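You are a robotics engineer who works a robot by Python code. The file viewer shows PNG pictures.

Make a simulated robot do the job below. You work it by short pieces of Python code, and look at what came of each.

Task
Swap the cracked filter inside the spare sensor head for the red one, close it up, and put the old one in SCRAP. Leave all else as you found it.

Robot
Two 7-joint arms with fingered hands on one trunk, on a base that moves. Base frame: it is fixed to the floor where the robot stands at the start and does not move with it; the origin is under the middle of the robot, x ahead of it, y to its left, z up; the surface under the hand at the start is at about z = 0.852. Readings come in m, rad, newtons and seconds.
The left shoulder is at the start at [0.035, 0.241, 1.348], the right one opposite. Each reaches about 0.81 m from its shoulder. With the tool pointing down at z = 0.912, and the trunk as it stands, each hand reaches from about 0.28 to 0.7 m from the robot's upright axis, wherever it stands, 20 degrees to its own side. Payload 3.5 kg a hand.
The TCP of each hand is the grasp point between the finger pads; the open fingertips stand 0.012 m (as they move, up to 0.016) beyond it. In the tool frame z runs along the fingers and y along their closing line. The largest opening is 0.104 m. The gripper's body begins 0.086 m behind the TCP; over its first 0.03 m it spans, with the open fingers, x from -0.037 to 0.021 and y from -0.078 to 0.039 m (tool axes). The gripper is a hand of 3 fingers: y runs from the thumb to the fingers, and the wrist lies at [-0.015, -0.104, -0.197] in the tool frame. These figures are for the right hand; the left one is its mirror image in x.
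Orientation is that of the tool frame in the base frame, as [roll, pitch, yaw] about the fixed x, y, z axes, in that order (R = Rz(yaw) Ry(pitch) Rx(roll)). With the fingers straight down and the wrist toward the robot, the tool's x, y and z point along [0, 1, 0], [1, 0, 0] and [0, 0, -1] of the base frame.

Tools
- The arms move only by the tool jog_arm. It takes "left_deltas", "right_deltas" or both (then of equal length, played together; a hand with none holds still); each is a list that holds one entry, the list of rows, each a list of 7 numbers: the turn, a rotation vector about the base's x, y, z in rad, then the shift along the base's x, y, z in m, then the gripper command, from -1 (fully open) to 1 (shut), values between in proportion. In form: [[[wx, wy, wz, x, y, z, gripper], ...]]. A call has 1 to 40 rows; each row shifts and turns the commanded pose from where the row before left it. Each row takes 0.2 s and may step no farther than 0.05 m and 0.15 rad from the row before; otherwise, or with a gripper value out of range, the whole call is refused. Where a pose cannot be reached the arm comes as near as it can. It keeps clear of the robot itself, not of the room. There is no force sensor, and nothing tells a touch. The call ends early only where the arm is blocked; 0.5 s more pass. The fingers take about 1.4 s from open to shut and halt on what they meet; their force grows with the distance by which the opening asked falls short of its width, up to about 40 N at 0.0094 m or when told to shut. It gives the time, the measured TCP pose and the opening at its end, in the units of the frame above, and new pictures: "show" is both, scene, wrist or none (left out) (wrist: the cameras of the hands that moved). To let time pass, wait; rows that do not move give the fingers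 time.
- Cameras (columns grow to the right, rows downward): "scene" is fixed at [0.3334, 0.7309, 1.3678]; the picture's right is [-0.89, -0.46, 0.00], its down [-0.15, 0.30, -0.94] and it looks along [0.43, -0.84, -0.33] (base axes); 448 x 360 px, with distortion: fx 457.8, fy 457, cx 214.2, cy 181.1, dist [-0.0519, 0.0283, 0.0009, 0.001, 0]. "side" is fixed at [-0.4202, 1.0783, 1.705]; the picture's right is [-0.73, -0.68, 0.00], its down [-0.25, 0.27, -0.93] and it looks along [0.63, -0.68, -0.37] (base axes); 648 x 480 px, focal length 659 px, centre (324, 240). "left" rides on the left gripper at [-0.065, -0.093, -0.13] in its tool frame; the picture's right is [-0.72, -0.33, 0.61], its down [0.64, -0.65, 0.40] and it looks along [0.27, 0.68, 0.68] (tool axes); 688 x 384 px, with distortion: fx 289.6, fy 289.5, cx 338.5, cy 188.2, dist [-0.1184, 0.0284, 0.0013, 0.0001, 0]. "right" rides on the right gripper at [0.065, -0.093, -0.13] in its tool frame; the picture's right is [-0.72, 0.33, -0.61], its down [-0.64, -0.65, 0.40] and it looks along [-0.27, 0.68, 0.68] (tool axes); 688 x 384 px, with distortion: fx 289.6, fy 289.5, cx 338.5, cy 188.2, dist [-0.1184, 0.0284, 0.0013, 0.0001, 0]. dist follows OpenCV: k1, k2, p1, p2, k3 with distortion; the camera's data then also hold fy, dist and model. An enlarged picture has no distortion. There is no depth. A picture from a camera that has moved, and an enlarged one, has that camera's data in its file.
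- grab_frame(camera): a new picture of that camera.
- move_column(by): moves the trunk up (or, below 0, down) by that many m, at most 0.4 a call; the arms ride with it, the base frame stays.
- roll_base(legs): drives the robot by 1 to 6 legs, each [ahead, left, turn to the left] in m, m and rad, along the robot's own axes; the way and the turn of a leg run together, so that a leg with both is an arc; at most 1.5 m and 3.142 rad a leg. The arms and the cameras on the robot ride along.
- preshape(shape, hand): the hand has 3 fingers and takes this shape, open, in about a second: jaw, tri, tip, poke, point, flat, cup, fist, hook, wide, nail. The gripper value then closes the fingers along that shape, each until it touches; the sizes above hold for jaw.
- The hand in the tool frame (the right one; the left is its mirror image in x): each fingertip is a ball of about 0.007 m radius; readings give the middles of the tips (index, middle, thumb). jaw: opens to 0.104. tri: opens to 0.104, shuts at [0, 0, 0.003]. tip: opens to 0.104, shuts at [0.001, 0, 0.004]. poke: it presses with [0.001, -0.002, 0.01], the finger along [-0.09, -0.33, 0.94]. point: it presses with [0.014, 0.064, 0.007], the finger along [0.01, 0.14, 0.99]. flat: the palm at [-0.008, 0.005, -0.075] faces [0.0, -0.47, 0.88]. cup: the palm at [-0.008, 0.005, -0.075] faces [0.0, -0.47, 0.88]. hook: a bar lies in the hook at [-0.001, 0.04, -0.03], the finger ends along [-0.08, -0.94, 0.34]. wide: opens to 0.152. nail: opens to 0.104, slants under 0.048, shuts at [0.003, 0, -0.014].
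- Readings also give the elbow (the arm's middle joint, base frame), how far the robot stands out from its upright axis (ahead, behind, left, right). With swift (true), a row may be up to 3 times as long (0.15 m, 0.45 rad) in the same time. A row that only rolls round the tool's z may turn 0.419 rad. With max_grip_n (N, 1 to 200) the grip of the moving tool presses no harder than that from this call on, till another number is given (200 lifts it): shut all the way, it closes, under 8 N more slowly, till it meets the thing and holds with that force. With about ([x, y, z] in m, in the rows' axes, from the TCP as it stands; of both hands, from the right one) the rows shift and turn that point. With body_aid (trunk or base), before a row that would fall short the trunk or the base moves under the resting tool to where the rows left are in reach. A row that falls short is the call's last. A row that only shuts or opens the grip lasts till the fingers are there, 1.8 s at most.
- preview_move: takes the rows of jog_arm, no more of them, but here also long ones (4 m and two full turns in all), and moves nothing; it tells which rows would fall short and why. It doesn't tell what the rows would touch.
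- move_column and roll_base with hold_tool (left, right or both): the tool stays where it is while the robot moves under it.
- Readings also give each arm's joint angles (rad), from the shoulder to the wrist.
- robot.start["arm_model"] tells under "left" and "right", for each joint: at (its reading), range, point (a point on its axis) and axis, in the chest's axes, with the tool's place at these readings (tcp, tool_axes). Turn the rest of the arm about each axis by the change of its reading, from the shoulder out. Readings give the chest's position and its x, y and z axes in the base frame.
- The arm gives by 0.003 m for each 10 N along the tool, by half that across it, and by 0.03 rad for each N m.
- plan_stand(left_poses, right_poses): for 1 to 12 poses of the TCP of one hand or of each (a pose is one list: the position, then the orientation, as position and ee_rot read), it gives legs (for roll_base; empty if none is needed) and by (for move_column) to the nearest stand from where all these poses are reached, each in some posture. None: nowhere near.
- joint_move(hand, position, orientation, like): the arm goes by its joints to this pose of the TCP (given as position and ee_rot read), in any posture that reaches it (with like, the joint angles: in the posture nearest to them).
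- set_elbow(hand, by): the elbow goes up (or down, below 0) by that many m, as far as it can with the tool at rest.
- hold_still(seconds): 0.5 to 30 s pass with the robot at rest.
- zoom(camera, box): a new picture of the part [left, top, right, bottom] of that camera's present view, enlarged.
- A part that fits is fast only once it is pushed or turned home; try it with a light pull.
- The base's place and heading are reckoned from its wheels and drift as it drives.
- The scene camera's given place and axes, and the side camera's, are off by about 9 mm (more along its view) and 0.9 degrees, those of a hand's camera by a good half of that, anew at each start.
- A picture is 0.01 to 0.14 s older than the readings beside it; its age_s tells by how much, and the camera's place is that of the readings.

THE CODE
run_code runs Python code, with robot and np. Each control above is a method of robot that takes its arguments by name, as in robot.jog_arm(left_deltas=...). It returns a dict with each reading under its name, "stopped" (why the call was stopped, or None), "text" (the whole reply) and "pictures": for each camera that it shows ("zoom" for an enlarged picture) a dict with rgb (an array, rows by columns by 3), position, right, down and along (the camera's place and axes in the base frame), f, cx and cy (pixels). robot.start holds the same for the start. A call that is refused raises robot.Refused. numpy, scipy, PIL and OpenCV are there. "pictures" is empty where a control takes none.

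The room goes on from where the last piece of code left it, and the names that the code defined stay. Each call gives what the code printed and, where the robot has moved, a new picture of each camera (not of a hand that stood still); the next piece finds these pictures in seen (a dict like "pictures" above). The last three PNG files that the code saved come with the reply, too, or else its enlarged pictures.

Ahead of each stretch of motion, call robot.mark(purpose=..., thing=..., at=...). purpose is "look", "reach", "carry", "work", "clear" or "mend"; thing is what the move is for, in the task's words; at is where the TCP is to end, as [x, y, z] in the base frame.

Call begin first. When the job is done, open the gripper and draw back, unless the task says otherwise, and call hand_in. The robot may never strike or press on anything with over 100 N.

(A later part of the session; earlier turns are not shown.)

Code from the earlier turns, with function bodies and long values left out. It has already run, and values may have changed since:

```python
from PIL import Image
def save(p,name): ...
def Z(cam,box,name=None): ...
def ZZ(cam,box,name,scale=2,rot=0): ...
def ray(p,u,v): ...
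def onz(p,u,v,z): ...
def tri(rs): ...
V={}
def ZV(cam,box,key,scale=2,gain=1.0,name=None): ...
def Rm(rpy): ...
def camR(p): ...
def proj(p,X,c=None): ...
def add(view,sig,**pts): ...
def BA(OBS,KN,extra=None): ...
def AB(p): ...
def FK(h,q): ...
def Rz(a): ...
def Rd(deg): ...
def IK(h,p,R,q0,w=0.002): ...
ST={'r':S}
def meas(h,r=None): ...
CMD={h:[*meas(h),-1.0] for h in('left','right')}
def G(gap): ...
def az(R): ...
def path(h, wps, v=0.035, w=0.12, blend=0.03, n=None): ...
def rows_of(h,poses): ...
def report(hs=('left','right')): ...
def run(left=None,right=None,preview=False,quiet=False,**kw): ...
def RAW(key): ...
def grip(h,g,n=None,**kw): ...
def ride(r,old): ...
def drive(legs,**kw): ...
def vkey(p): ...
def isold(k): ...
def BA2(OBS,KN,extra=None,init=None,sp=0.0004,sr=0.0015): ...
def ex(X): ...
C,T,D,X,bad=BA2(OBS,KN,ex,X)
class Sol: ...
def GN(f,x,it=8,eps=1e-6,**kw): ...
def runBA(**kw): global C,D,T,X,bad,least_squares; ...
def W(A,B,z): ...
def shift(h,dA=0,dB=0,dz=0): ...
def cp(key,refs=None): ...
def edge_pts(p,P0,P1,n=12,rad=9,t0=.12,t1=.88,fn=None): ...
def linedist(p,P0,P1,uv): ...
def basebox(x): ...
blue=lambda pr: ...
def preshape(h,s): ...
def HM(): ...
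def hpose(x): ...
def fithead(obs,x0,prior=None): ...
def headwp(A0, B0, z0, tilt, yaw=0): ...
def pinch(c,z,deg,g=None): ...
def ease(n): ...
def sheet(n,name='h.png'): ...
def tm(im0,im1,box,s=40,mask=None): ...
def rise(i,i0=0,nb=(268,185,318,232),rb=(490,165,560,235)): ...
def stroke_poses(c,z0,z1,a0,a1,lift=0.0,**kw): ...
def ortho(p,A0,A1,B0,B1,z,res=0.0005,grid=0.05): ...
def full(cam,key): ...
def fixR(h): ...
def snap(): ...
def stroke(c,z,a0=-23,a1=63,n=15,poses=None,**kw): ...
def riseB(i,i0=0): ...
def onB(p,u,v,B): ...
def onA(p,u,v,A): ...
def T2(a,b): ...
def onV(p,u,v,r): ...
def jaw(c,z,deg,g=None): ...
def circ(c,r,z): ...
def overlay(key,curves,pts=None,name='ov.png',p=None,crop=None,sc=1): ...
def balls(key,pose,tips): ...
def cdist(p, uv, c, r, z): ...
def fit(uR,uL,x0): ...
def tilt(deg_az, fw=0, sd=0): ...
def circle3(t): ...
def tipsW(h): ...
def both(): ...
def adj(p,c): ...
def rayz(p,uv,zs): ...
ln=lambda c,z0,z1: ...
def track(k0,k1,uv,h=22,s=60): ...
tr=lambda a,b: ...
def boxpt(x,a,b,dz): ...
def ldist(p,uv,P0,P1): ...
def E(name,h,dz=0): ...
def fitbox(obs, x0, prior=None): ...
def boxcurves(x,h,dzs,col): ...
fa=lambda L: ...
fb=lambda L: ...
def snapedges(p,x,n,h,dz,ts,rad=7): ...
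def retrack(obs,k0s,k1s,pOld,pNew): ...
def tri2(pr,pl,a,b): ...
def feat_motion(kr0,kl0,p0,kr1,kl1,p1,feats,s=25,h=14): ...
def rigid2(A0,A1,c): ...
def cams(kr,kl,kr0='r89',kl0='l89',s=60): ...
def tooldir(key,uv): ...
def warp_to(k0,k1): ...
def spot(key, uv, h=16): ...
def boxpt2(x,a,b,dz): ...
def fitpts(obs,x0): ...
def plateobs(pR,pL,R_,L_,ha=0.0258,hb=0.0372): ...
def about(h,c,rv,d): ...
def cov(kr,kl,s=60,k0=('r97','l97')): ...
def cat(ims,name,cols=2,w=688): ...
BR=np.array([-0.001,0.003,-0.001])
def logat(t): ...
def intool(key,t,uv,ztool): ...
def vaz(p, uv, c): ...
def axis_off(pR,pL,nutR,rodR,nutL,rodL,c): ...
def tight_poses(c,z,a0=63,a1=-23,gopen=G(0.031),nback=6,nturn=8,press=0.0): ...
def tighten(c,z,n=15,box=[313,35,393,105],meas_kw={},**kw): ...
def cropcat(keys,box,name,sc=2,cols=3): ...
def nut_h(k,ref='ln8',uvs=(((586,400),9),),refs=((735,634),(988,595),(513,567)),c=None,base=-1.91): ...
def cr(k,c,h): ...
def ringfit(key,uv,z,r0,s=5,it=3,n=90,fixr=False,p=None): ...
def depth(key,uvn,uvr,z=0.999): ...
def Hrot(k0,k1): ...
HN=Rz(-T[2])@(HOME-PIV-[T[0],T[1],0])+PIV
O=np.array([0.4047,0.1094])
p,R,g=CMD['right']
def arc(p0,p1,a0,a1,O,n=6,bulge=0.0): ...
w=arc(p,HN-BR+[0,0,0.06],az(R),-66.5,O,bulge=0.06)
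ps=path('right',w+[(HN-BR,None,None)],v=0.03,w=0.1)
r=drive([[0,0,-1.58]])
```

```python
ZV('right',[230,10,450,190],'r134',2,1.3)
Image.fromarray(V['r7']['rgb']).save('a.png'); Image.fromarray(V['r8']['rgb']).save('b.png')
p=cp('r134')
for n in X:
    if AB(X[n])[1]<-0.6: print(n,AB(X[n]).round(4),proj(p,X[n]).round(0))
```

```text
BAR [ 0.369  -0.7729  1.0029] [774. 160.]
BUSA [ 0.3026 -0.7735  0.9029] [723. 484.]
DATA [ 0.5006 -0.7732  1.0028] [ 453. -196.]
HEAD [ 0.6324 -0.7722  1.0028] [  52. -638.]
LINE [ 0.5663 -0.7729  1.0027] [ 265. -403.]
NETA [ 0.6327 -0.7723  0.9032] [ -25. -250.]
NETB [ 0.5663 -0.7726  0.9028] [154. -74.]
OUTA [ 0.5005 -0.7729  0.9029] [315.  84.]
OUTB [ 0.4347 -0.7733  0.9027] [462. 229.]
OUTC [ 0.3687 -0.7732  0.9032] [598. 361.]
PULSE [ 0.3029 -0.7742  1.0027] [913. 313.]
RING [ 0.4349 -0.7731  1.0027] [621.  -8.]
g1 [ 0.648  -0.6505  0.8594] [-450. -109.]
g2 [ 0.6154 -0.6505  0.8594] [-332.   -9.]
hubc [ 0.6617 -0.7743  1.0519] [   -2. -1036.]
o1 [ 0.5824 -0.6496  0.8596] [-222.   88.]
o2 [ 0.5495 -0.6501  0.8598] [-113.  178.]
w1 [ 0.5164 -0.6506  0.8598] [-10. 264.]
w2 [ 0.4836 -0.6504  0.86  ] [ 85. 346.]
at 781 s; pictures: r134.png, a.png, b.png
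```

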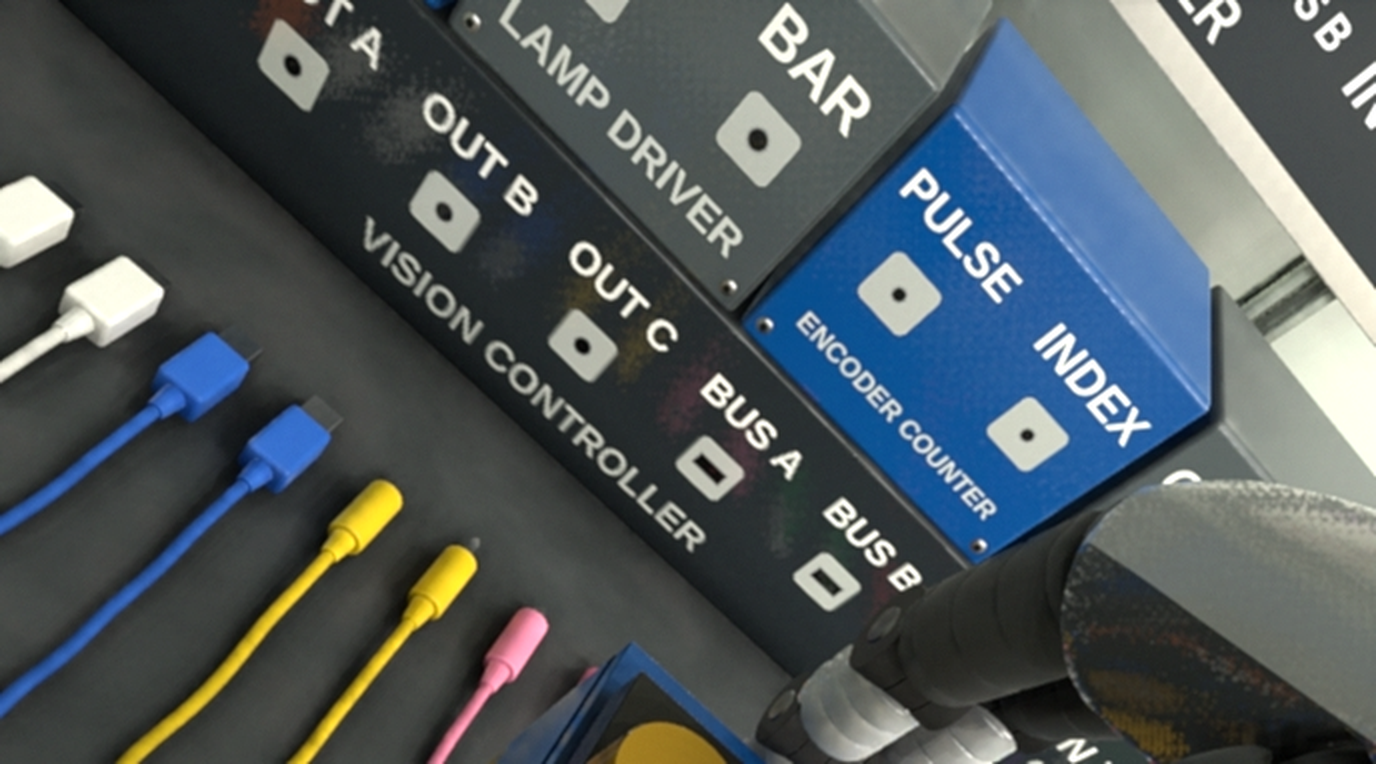

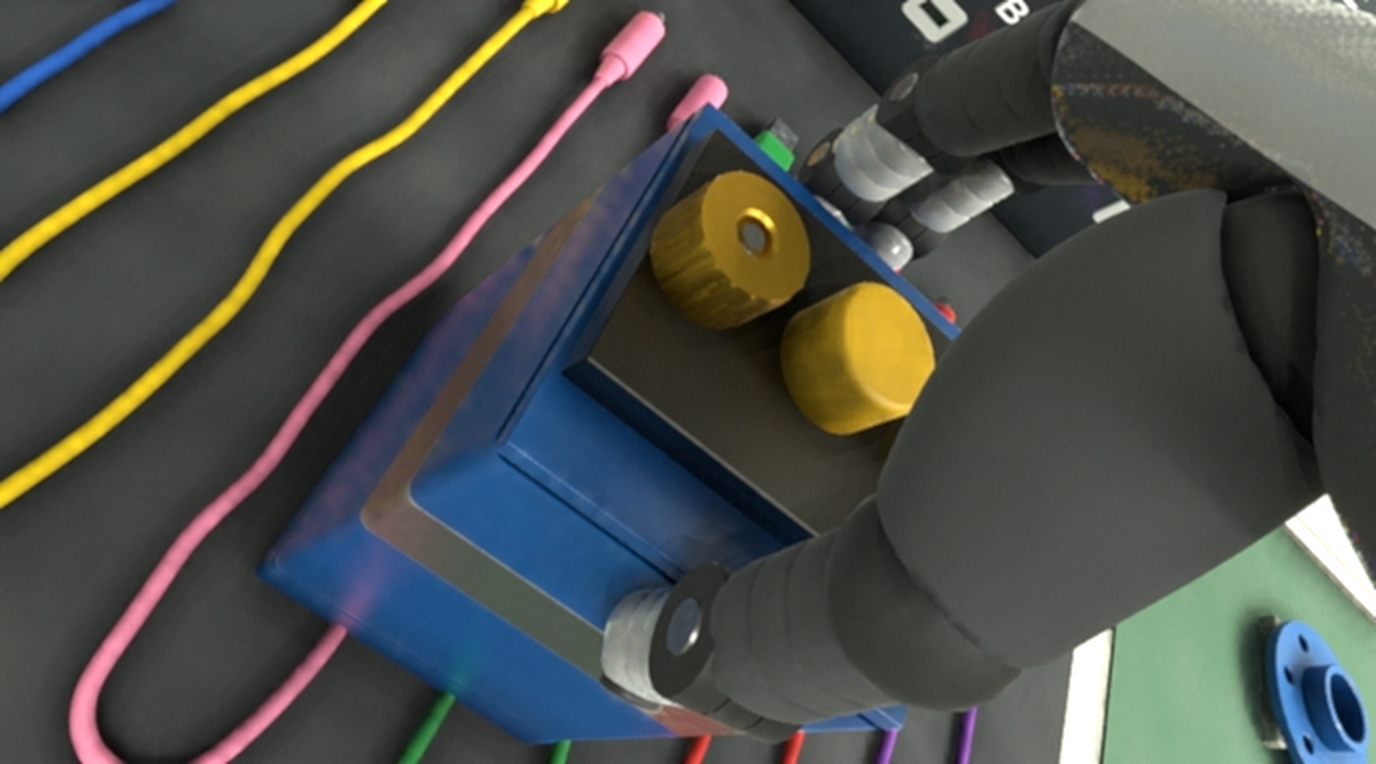

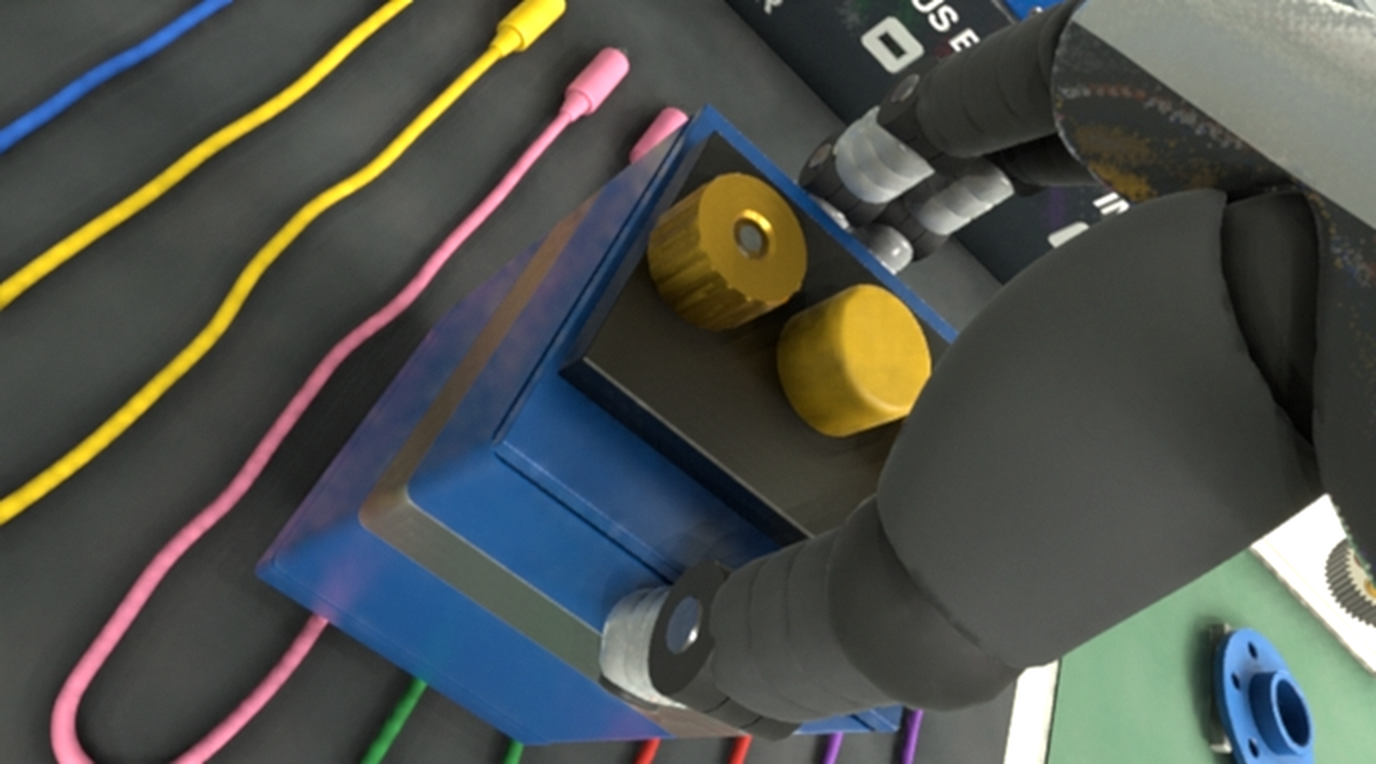

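```python
obs={'OUTA':(292,65),'OUTB':(444,212),'OUTC':(582,346),'BUSA':(710,468),'BAR':(758,139),'PULSE':(899,294)}
p=cp('r134'); Oc=np.array([0.4022,0.1148,0])
Tf=lambda x,Y:(Rz(x[2])@(np.atleast_2d(Y)-Oc).T).T+Oc+[x[0],x[1],x[3]]
Y=np.array([X[n] for n in obs]); uv=np.array(list(obs.values()),float)
s=GN(lambda x:np.r_[(np.array([proj(p,y) for y in Tf(x,Y)])-uv).ravel(),x[3]/0.001,x[2]/0.02],np.zeros(4)); print(s.x,s.fun.round(1))
HT=Tf(s.x,HN)[0]; print(HT,AB(HT),np.degrees(s.x[2]))
print('pink plug old',Tf(s.x,onz(cp('r7'),632,45,0.858)),'now',onz(p,516,645,0.858), 'loop',Tf(s.x,onz(cp('r8'),60,735,0.855)),onz(cp('r133'),400,575,0.855))
for k in ['r7','r133']:
    P,R=meas('right',logat(6.7) if k=='r7' else ST['r']); pp=dict(V[k]); print(k,intool(k,6.7 if k=='r7' else 780.0,(755,233) if k=='r7' else (826,197),-0.031) if k!='r7' else '')
```

```text
[-0.0036  0.0008  0.0149  0.0011] [ 0.3  0.4 -0.4 -0.1  0.7 -0.6 -0.2  0.7 -0.8  0.3  0.1 -0.5  1.1  0.7]
[ 0.4307 -0.3885  0.9686] [ 0.2719 -0.5124  0.9686] 0.8523415387107434
pink plug old [[ 0.536  -0.5249  0.8591]] now [ 0.5371 -0.5245  0.858 ] loop [[ 0.4439 -0.2991  0.8561]] [ 0.4454 -0.3008  0.855 ]
r7 
r133 [ 0.0327 -0.0006 -0.031 ]
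at 781 s; pictures: none, as the robot has not moved
```

```python
P,R=meas('right'); b=P-CMD['right'][0]; b=np.array([0.001,-0.003,-0.0005])
Rn=Rd(-66.4)
robot.mark(purpose='carry',thing='spare sensor head',at=HT.tolist())
q=np.r_[HT[:2],0.9685]-b
r=run(right=path('right',[(q+[0,0,0.035],Rn,None),(q+[0,0,0.006],None,None)],v=[0.014,0.008])); print(r['right_fingertips'])
ZV('right',[185,155,420,364],'r135',2,1.6); ZV('left',[290,40,450,200],'l135',2,1.8)
```

```text
right pos [ 0.4323 -0.3896  0.9736] room [ 0.273  -0.514   0.9736] az -65.8 err mm [ 2.6 -4.1 -1.4] mrad [-1.  5. 10.] gap 0.0703 q [ 0.47  0.39 -0.67  1.85  0.2  -1.41  0.65]
t 783.6 stopped None chest [0.4079, 0.0976, 1.3504]
[[0.0059, 0.0442, 0.0039], [-0.0106, 0.0441, 0.0042], [-0.0001, -0.0428, 0.0034]]
at 784 s; pictures: scene, right, side, r135.png, l135.png
```

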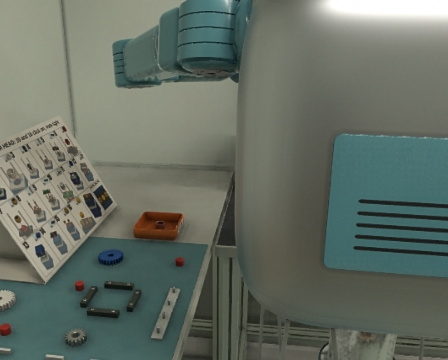

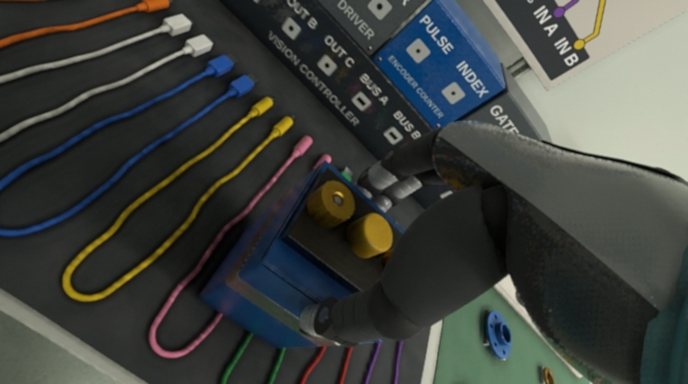

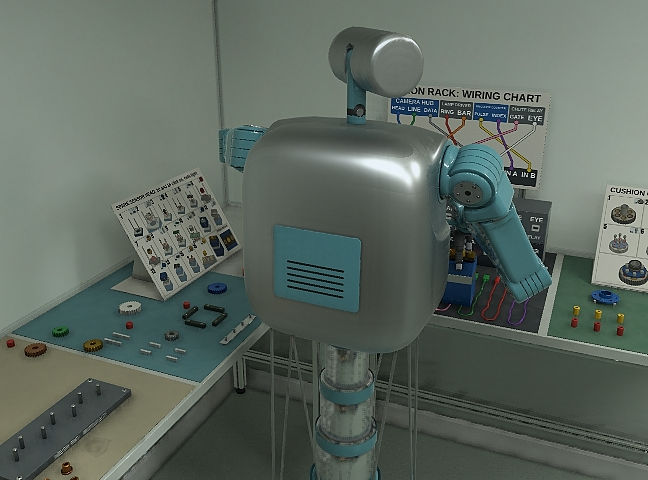

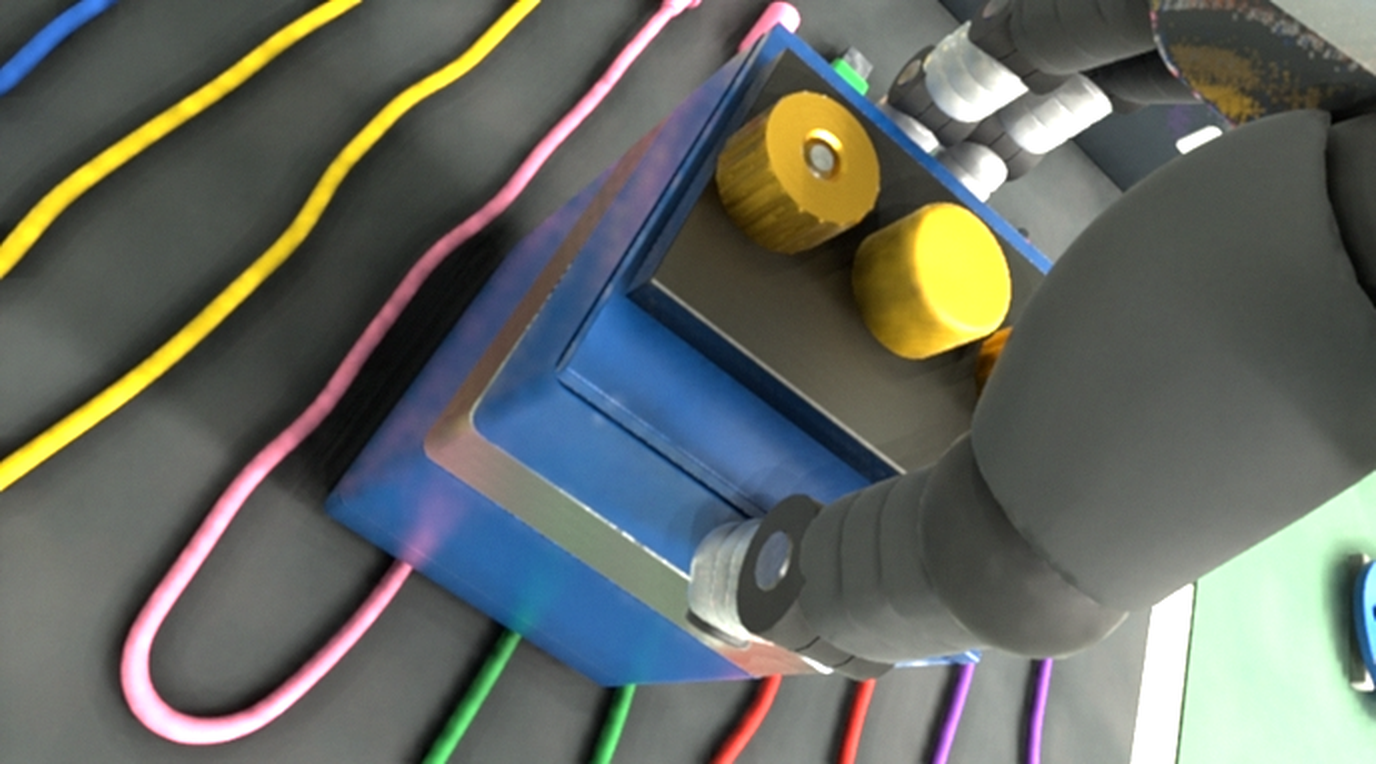

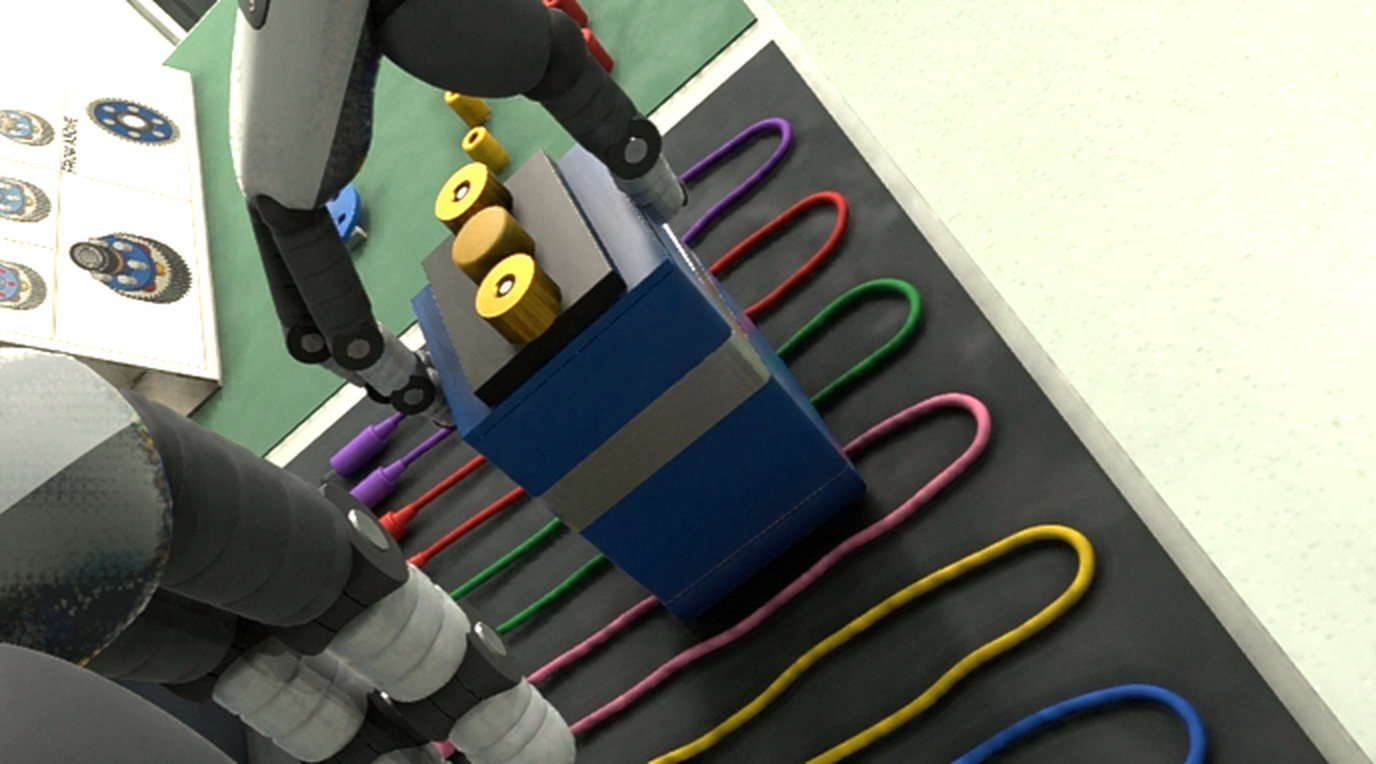

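```python
p=CMD['right'][0]
r=run(right=path('right',[(p+[-0.001,0.0007,-0.0068],None,None)],v=0.0022)); print(r['right_fingertips'])
ZV('left',[290,40,450,200],'l136',2,1.8)
pL=cp('l136'); q=HT*[1,1,0]+[0,0,0.86]; dz=proj(pL,q-[0,0,.001])-proj(pL,q); print('px per mm down',dz)
for u in [(500,287),(752,380),(850,478),(685,605),(975,410)]: print(u,(np.array(track('l135','l136',u,h=22,s=35))-u).round(1))
print(AB(onz(pL,871,498,0.853)))
```

```text
right pos [ 0.4318 -0.3872  0.9706] room [ 0.2733 -0.5115  0.9706] az -65.8 err mm [ 3.1 -2.4  2.4] mrad [-3.  4. 10.] gap 0.0703 q [ 0.46  0.39 -0.67  1.85  0.19 -1.4   0.65]
t 784.8 stopped None chest [0.4076, 0.0981, 1.3504]
[[0.0059, 0.0442, 0.0039], [-0.0106, 0.0441, 0.0042], [-0.0001, -0.0428, 0.0034]]
px per mm down [1.4132 1.4199]
(500, 287) [10.8  6. ]
(752, 380) [9.1 6.6]
(850, 478) [ 4.2 -0.3]
(685, 605) [9.2 7.1]
(975, 410) [-0.4  1.2]
[ 0.3062 -0.4742  0.853 ]
at 785 s; pictures: scene, right, side, l136.png
```

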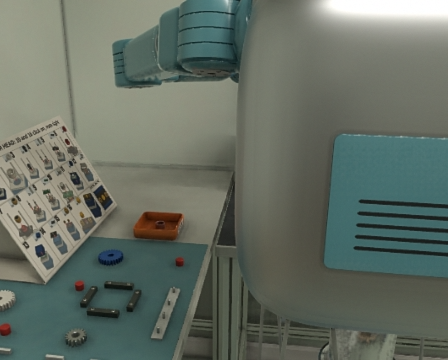

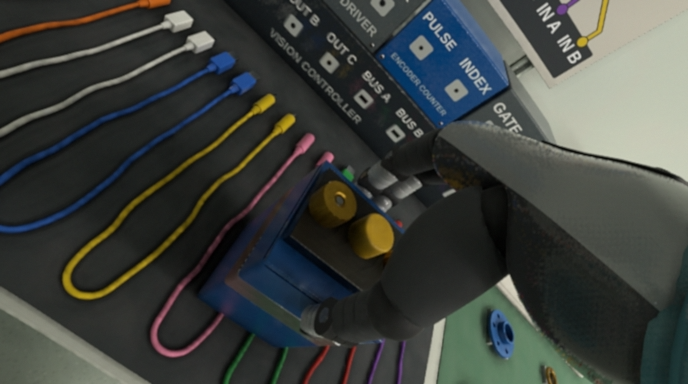

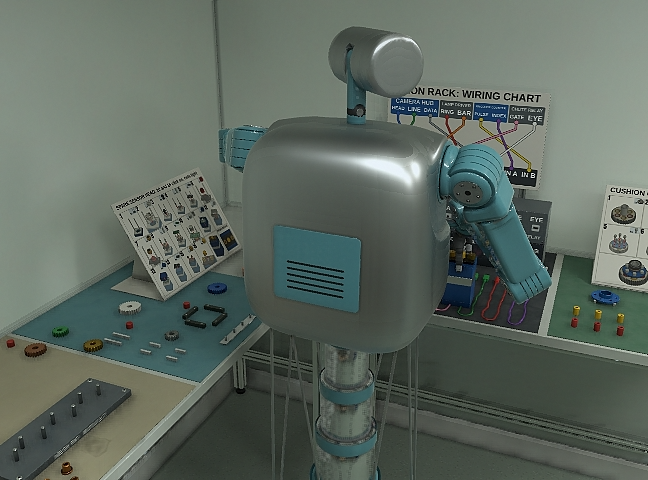

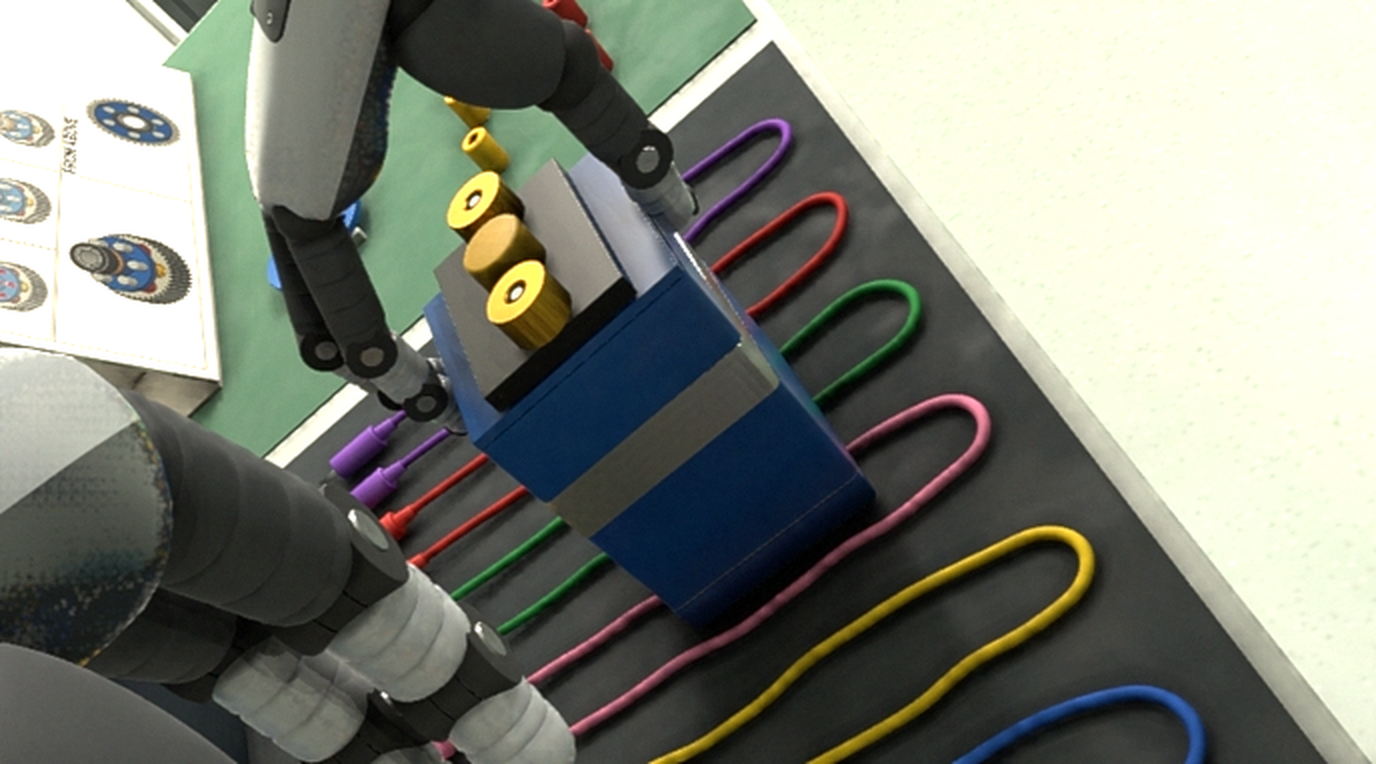

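```python
p,R,g=CMD['right']
end=p+[0,0,0.11]+W(0,0.03,0)
robot.mark(purpose='clear',thing='spare sensor head',at=end.tolist())
ps=[(p+[0,0,0.001],R,g),(p+[0,0,0.001],R,G(0.1))]
sv=list(CMD['right']); CMD['right']=list(ps[-1])
ps+=path('right',[(p+[0,0,0.07],None,-1.0),(end,None,None)],v=[0.014,0.018])
CMD['right']=sv
r=run(right=ps)
ZV('right',[150,170,400,384],'r137',2,1.6); ZV('left',[290,40,450,200],'l137',2,1.6); ZV('scene',[0,170,240,360],'c137',2,1.3)
```

```text
right pos [ 0.4202 -0.3597  1.0777] room [ 0.2718 -0.4817  1.0777] az -65.8 err mm [ 1.7 -3.1 -0.5] mrad [-3.  4. 10.] gap 0.1033 q [ 0.58  0.4  -0.61  2.13  0.31 -1.77  0.67]
t 789.0 stopped None chest [0.4085, 0.0978, 1.3489]
at 789 s; pictures: scene, right, side, r137.png, l137.png, c137.png
```

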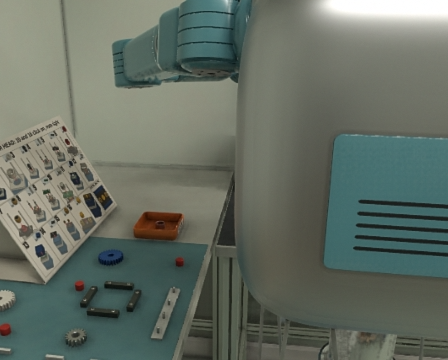

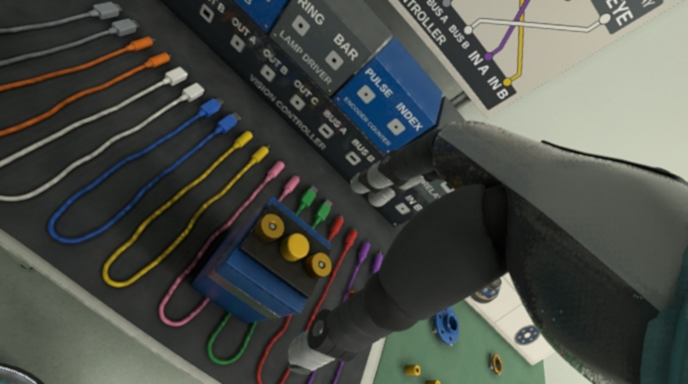

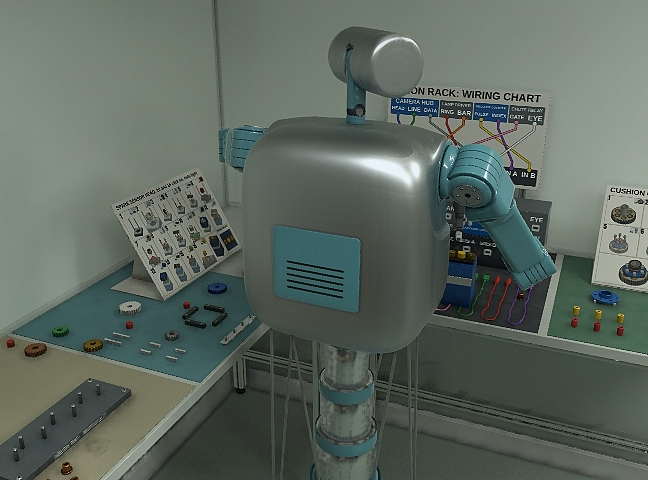

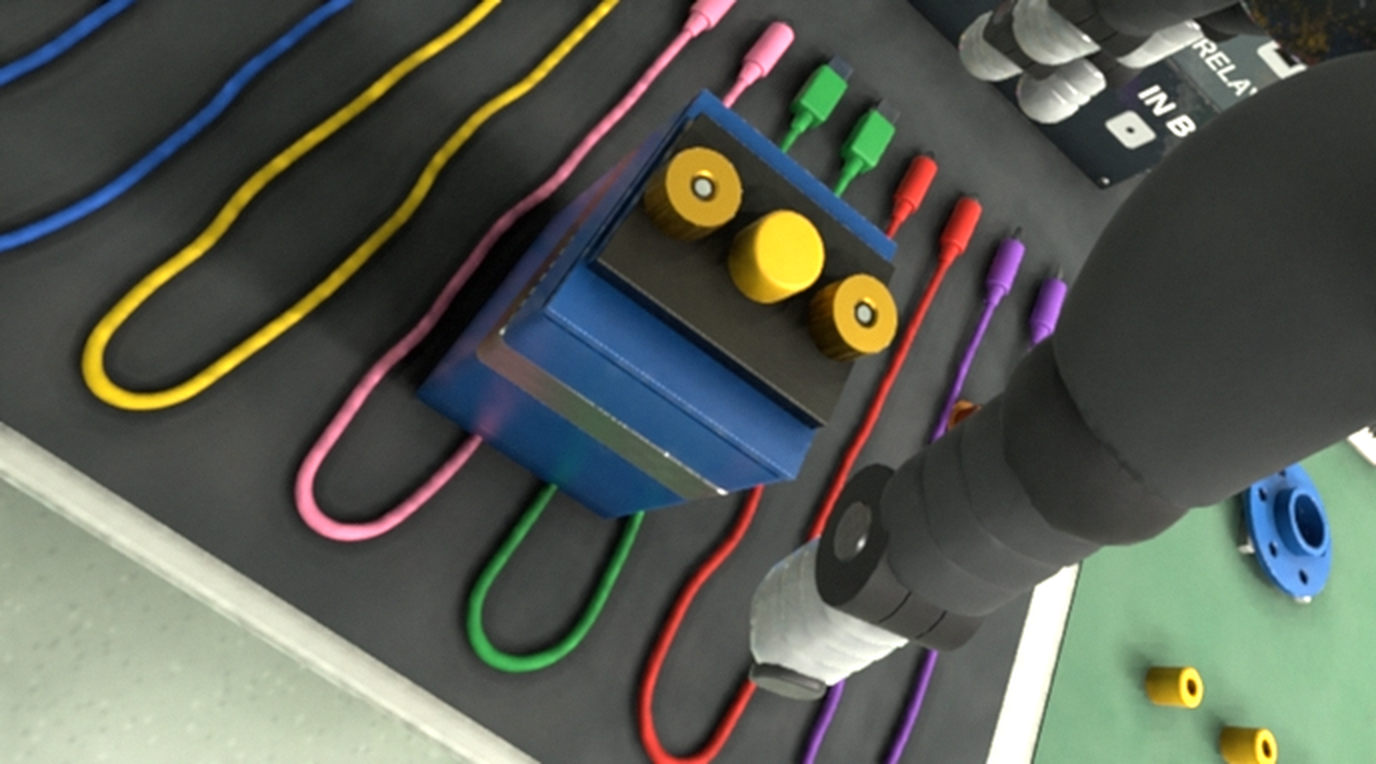

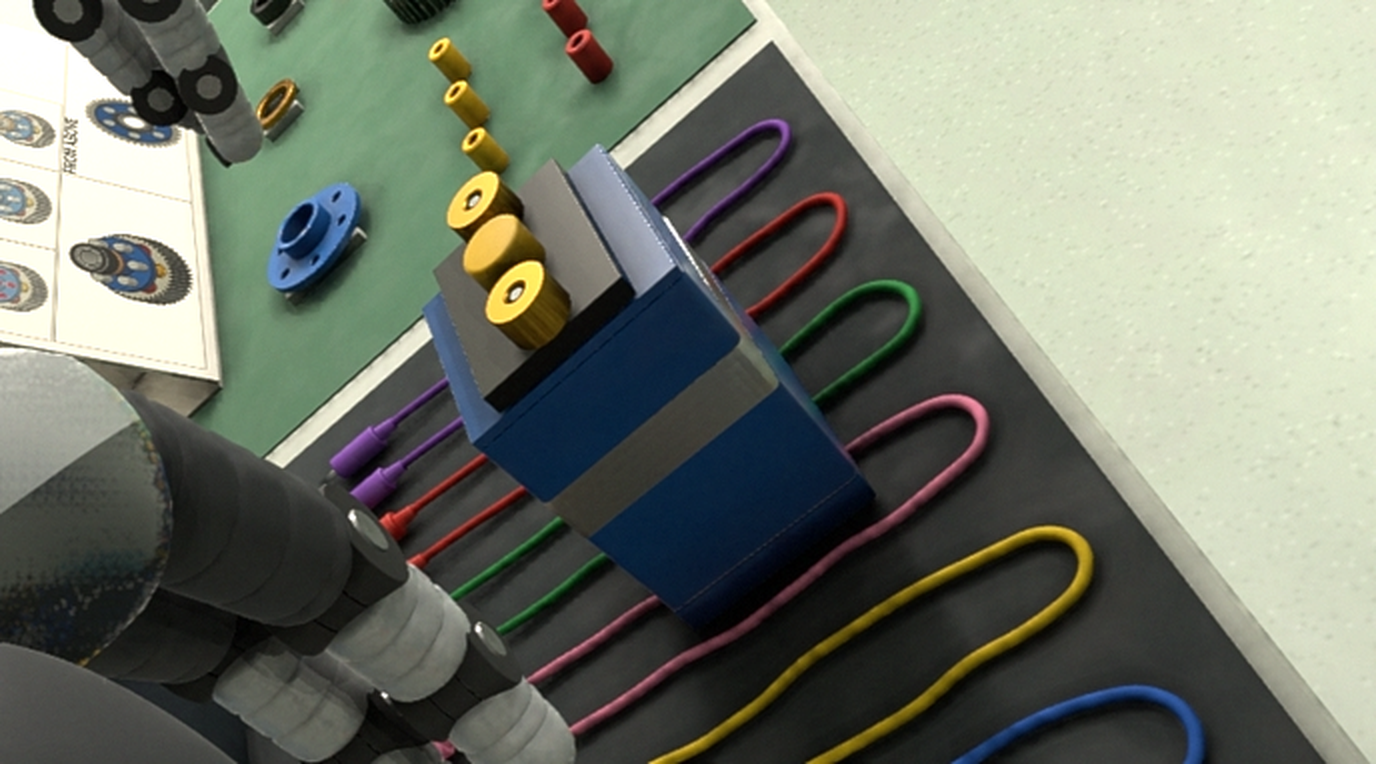

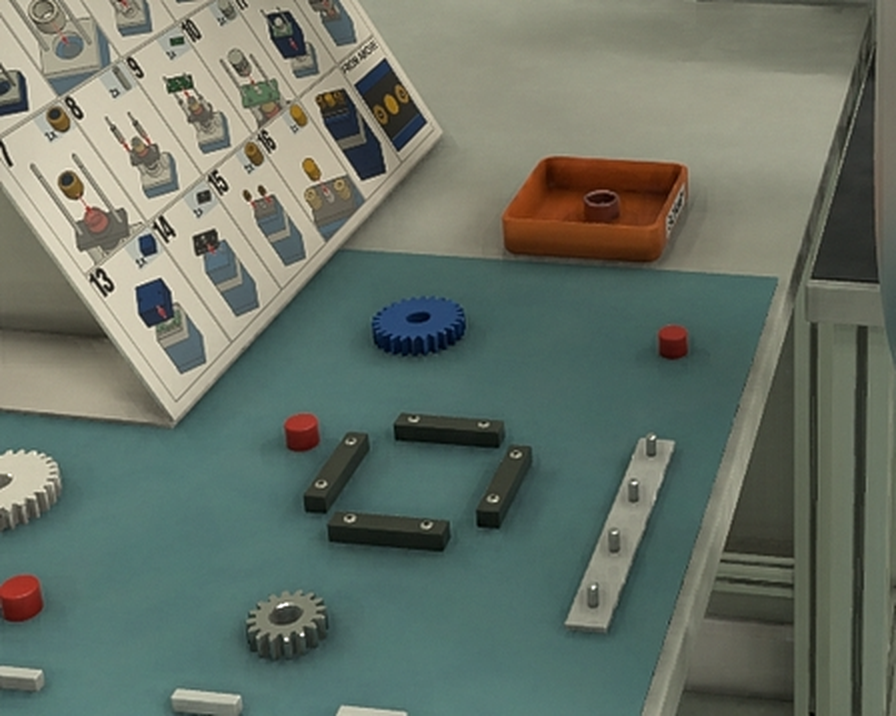

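```python
s0=robot.start['pictures']; s1=robot.grab_frame(camera='side')['pictures']['side']['rgb']; c1=robot.grab_frame(camera='scene')['pictures']['scene']['rgb']
cat([np.asarray(s0['side']['rgb'])[160:480,0:300],np.asarray(s1)[160:480,0:300],np.asarray(s0['scene']['rgb'])[150:360,0:230],np.asarray(c1)[150:360,0:230]],'a.png',cols=2)
a=ringfit('r137',(703,187),0.999,0.01); b=ringfit('r137',(866,313),0.999,0.01)
print('now',(a[0]+b[0])/2,np.degrees(np.arctan2(*(a[0]-b[0])[::-1])))
a0=AB(Tf(s.x,onz(cp('r5'),388,372,0.999))[0]); b0=AB(Tf(s.x,onz(cp('r5'),641,562,0.999))[0]); print('start',(a0+b0)[:2]/2,np.degrees(np.arctan2(*(a0-b0)[:2][::-1])))
```

```text
now [ 0.2734 -0.514 ] 3.450035042629948
start [ 0.273  -0.5117] 4.650880179897529
at 789 s; pictures: a.png
```

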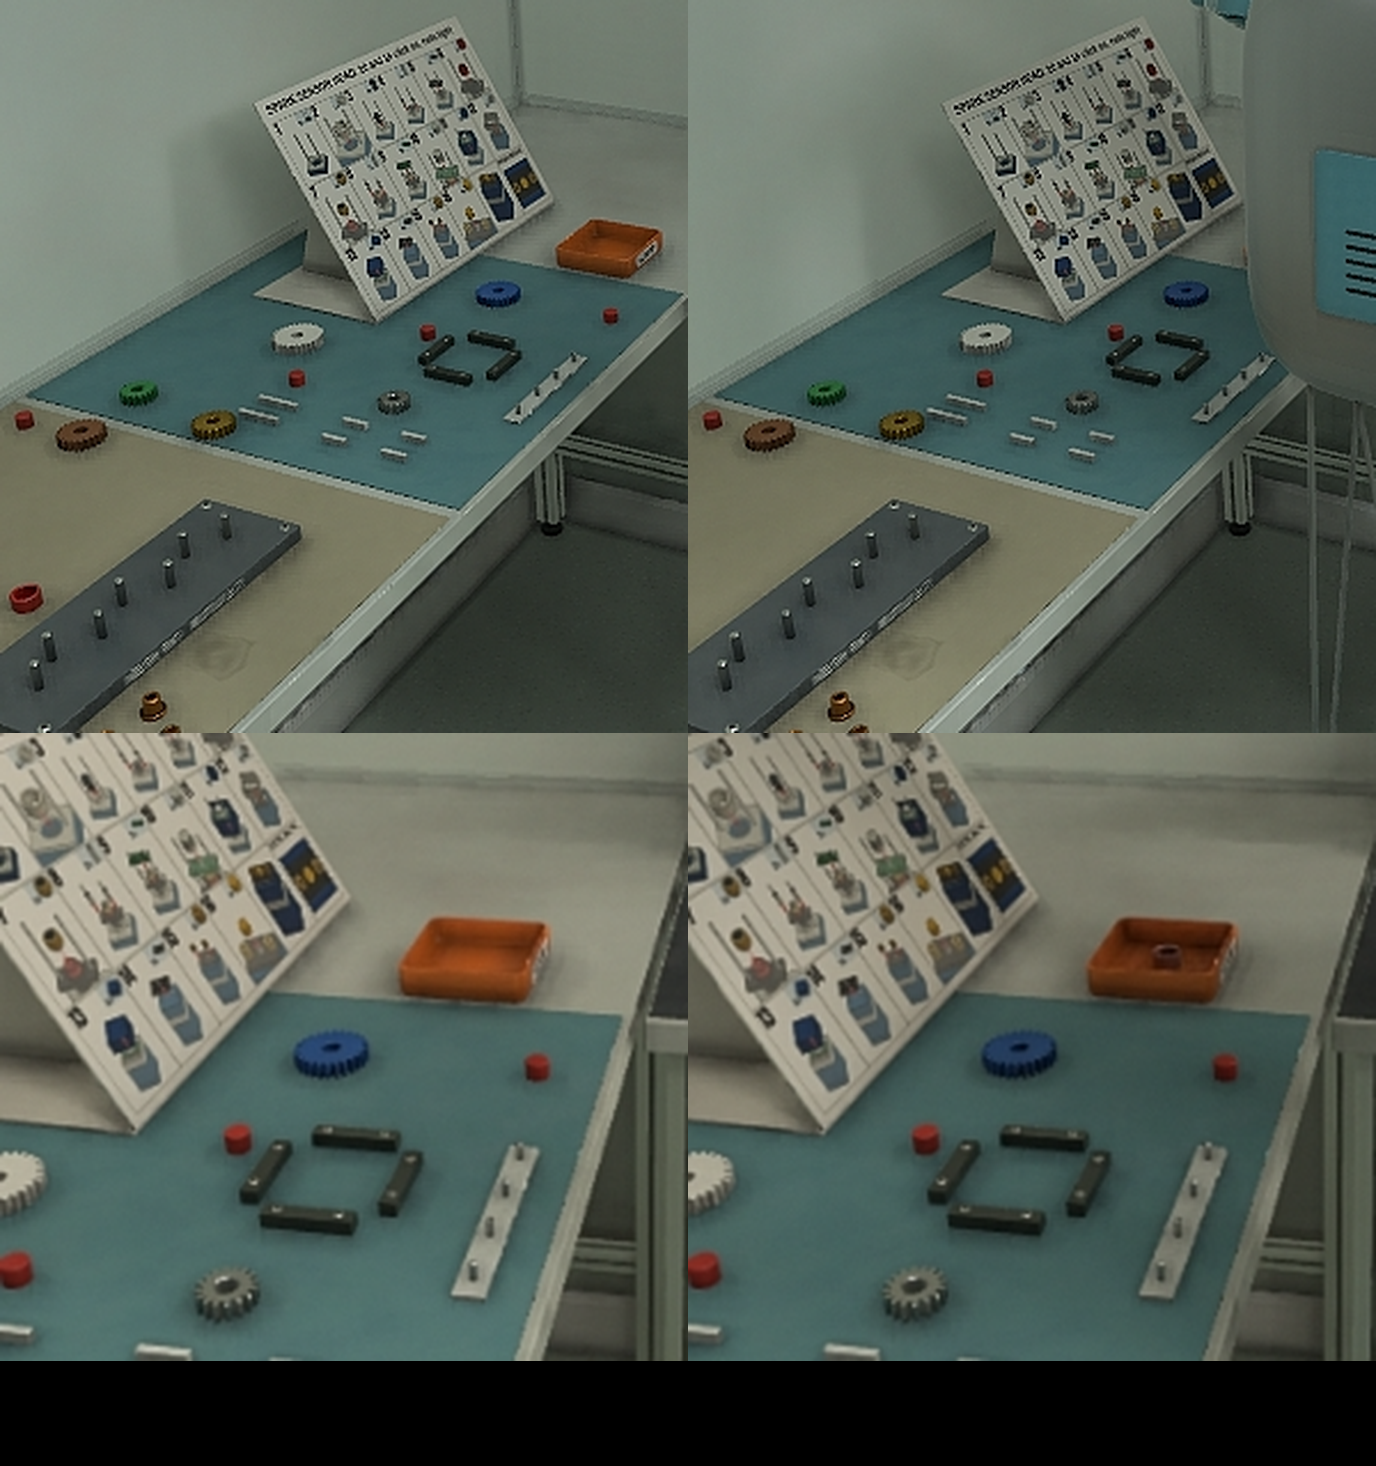

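Request:
hand_in()

```text
Handed in.
```

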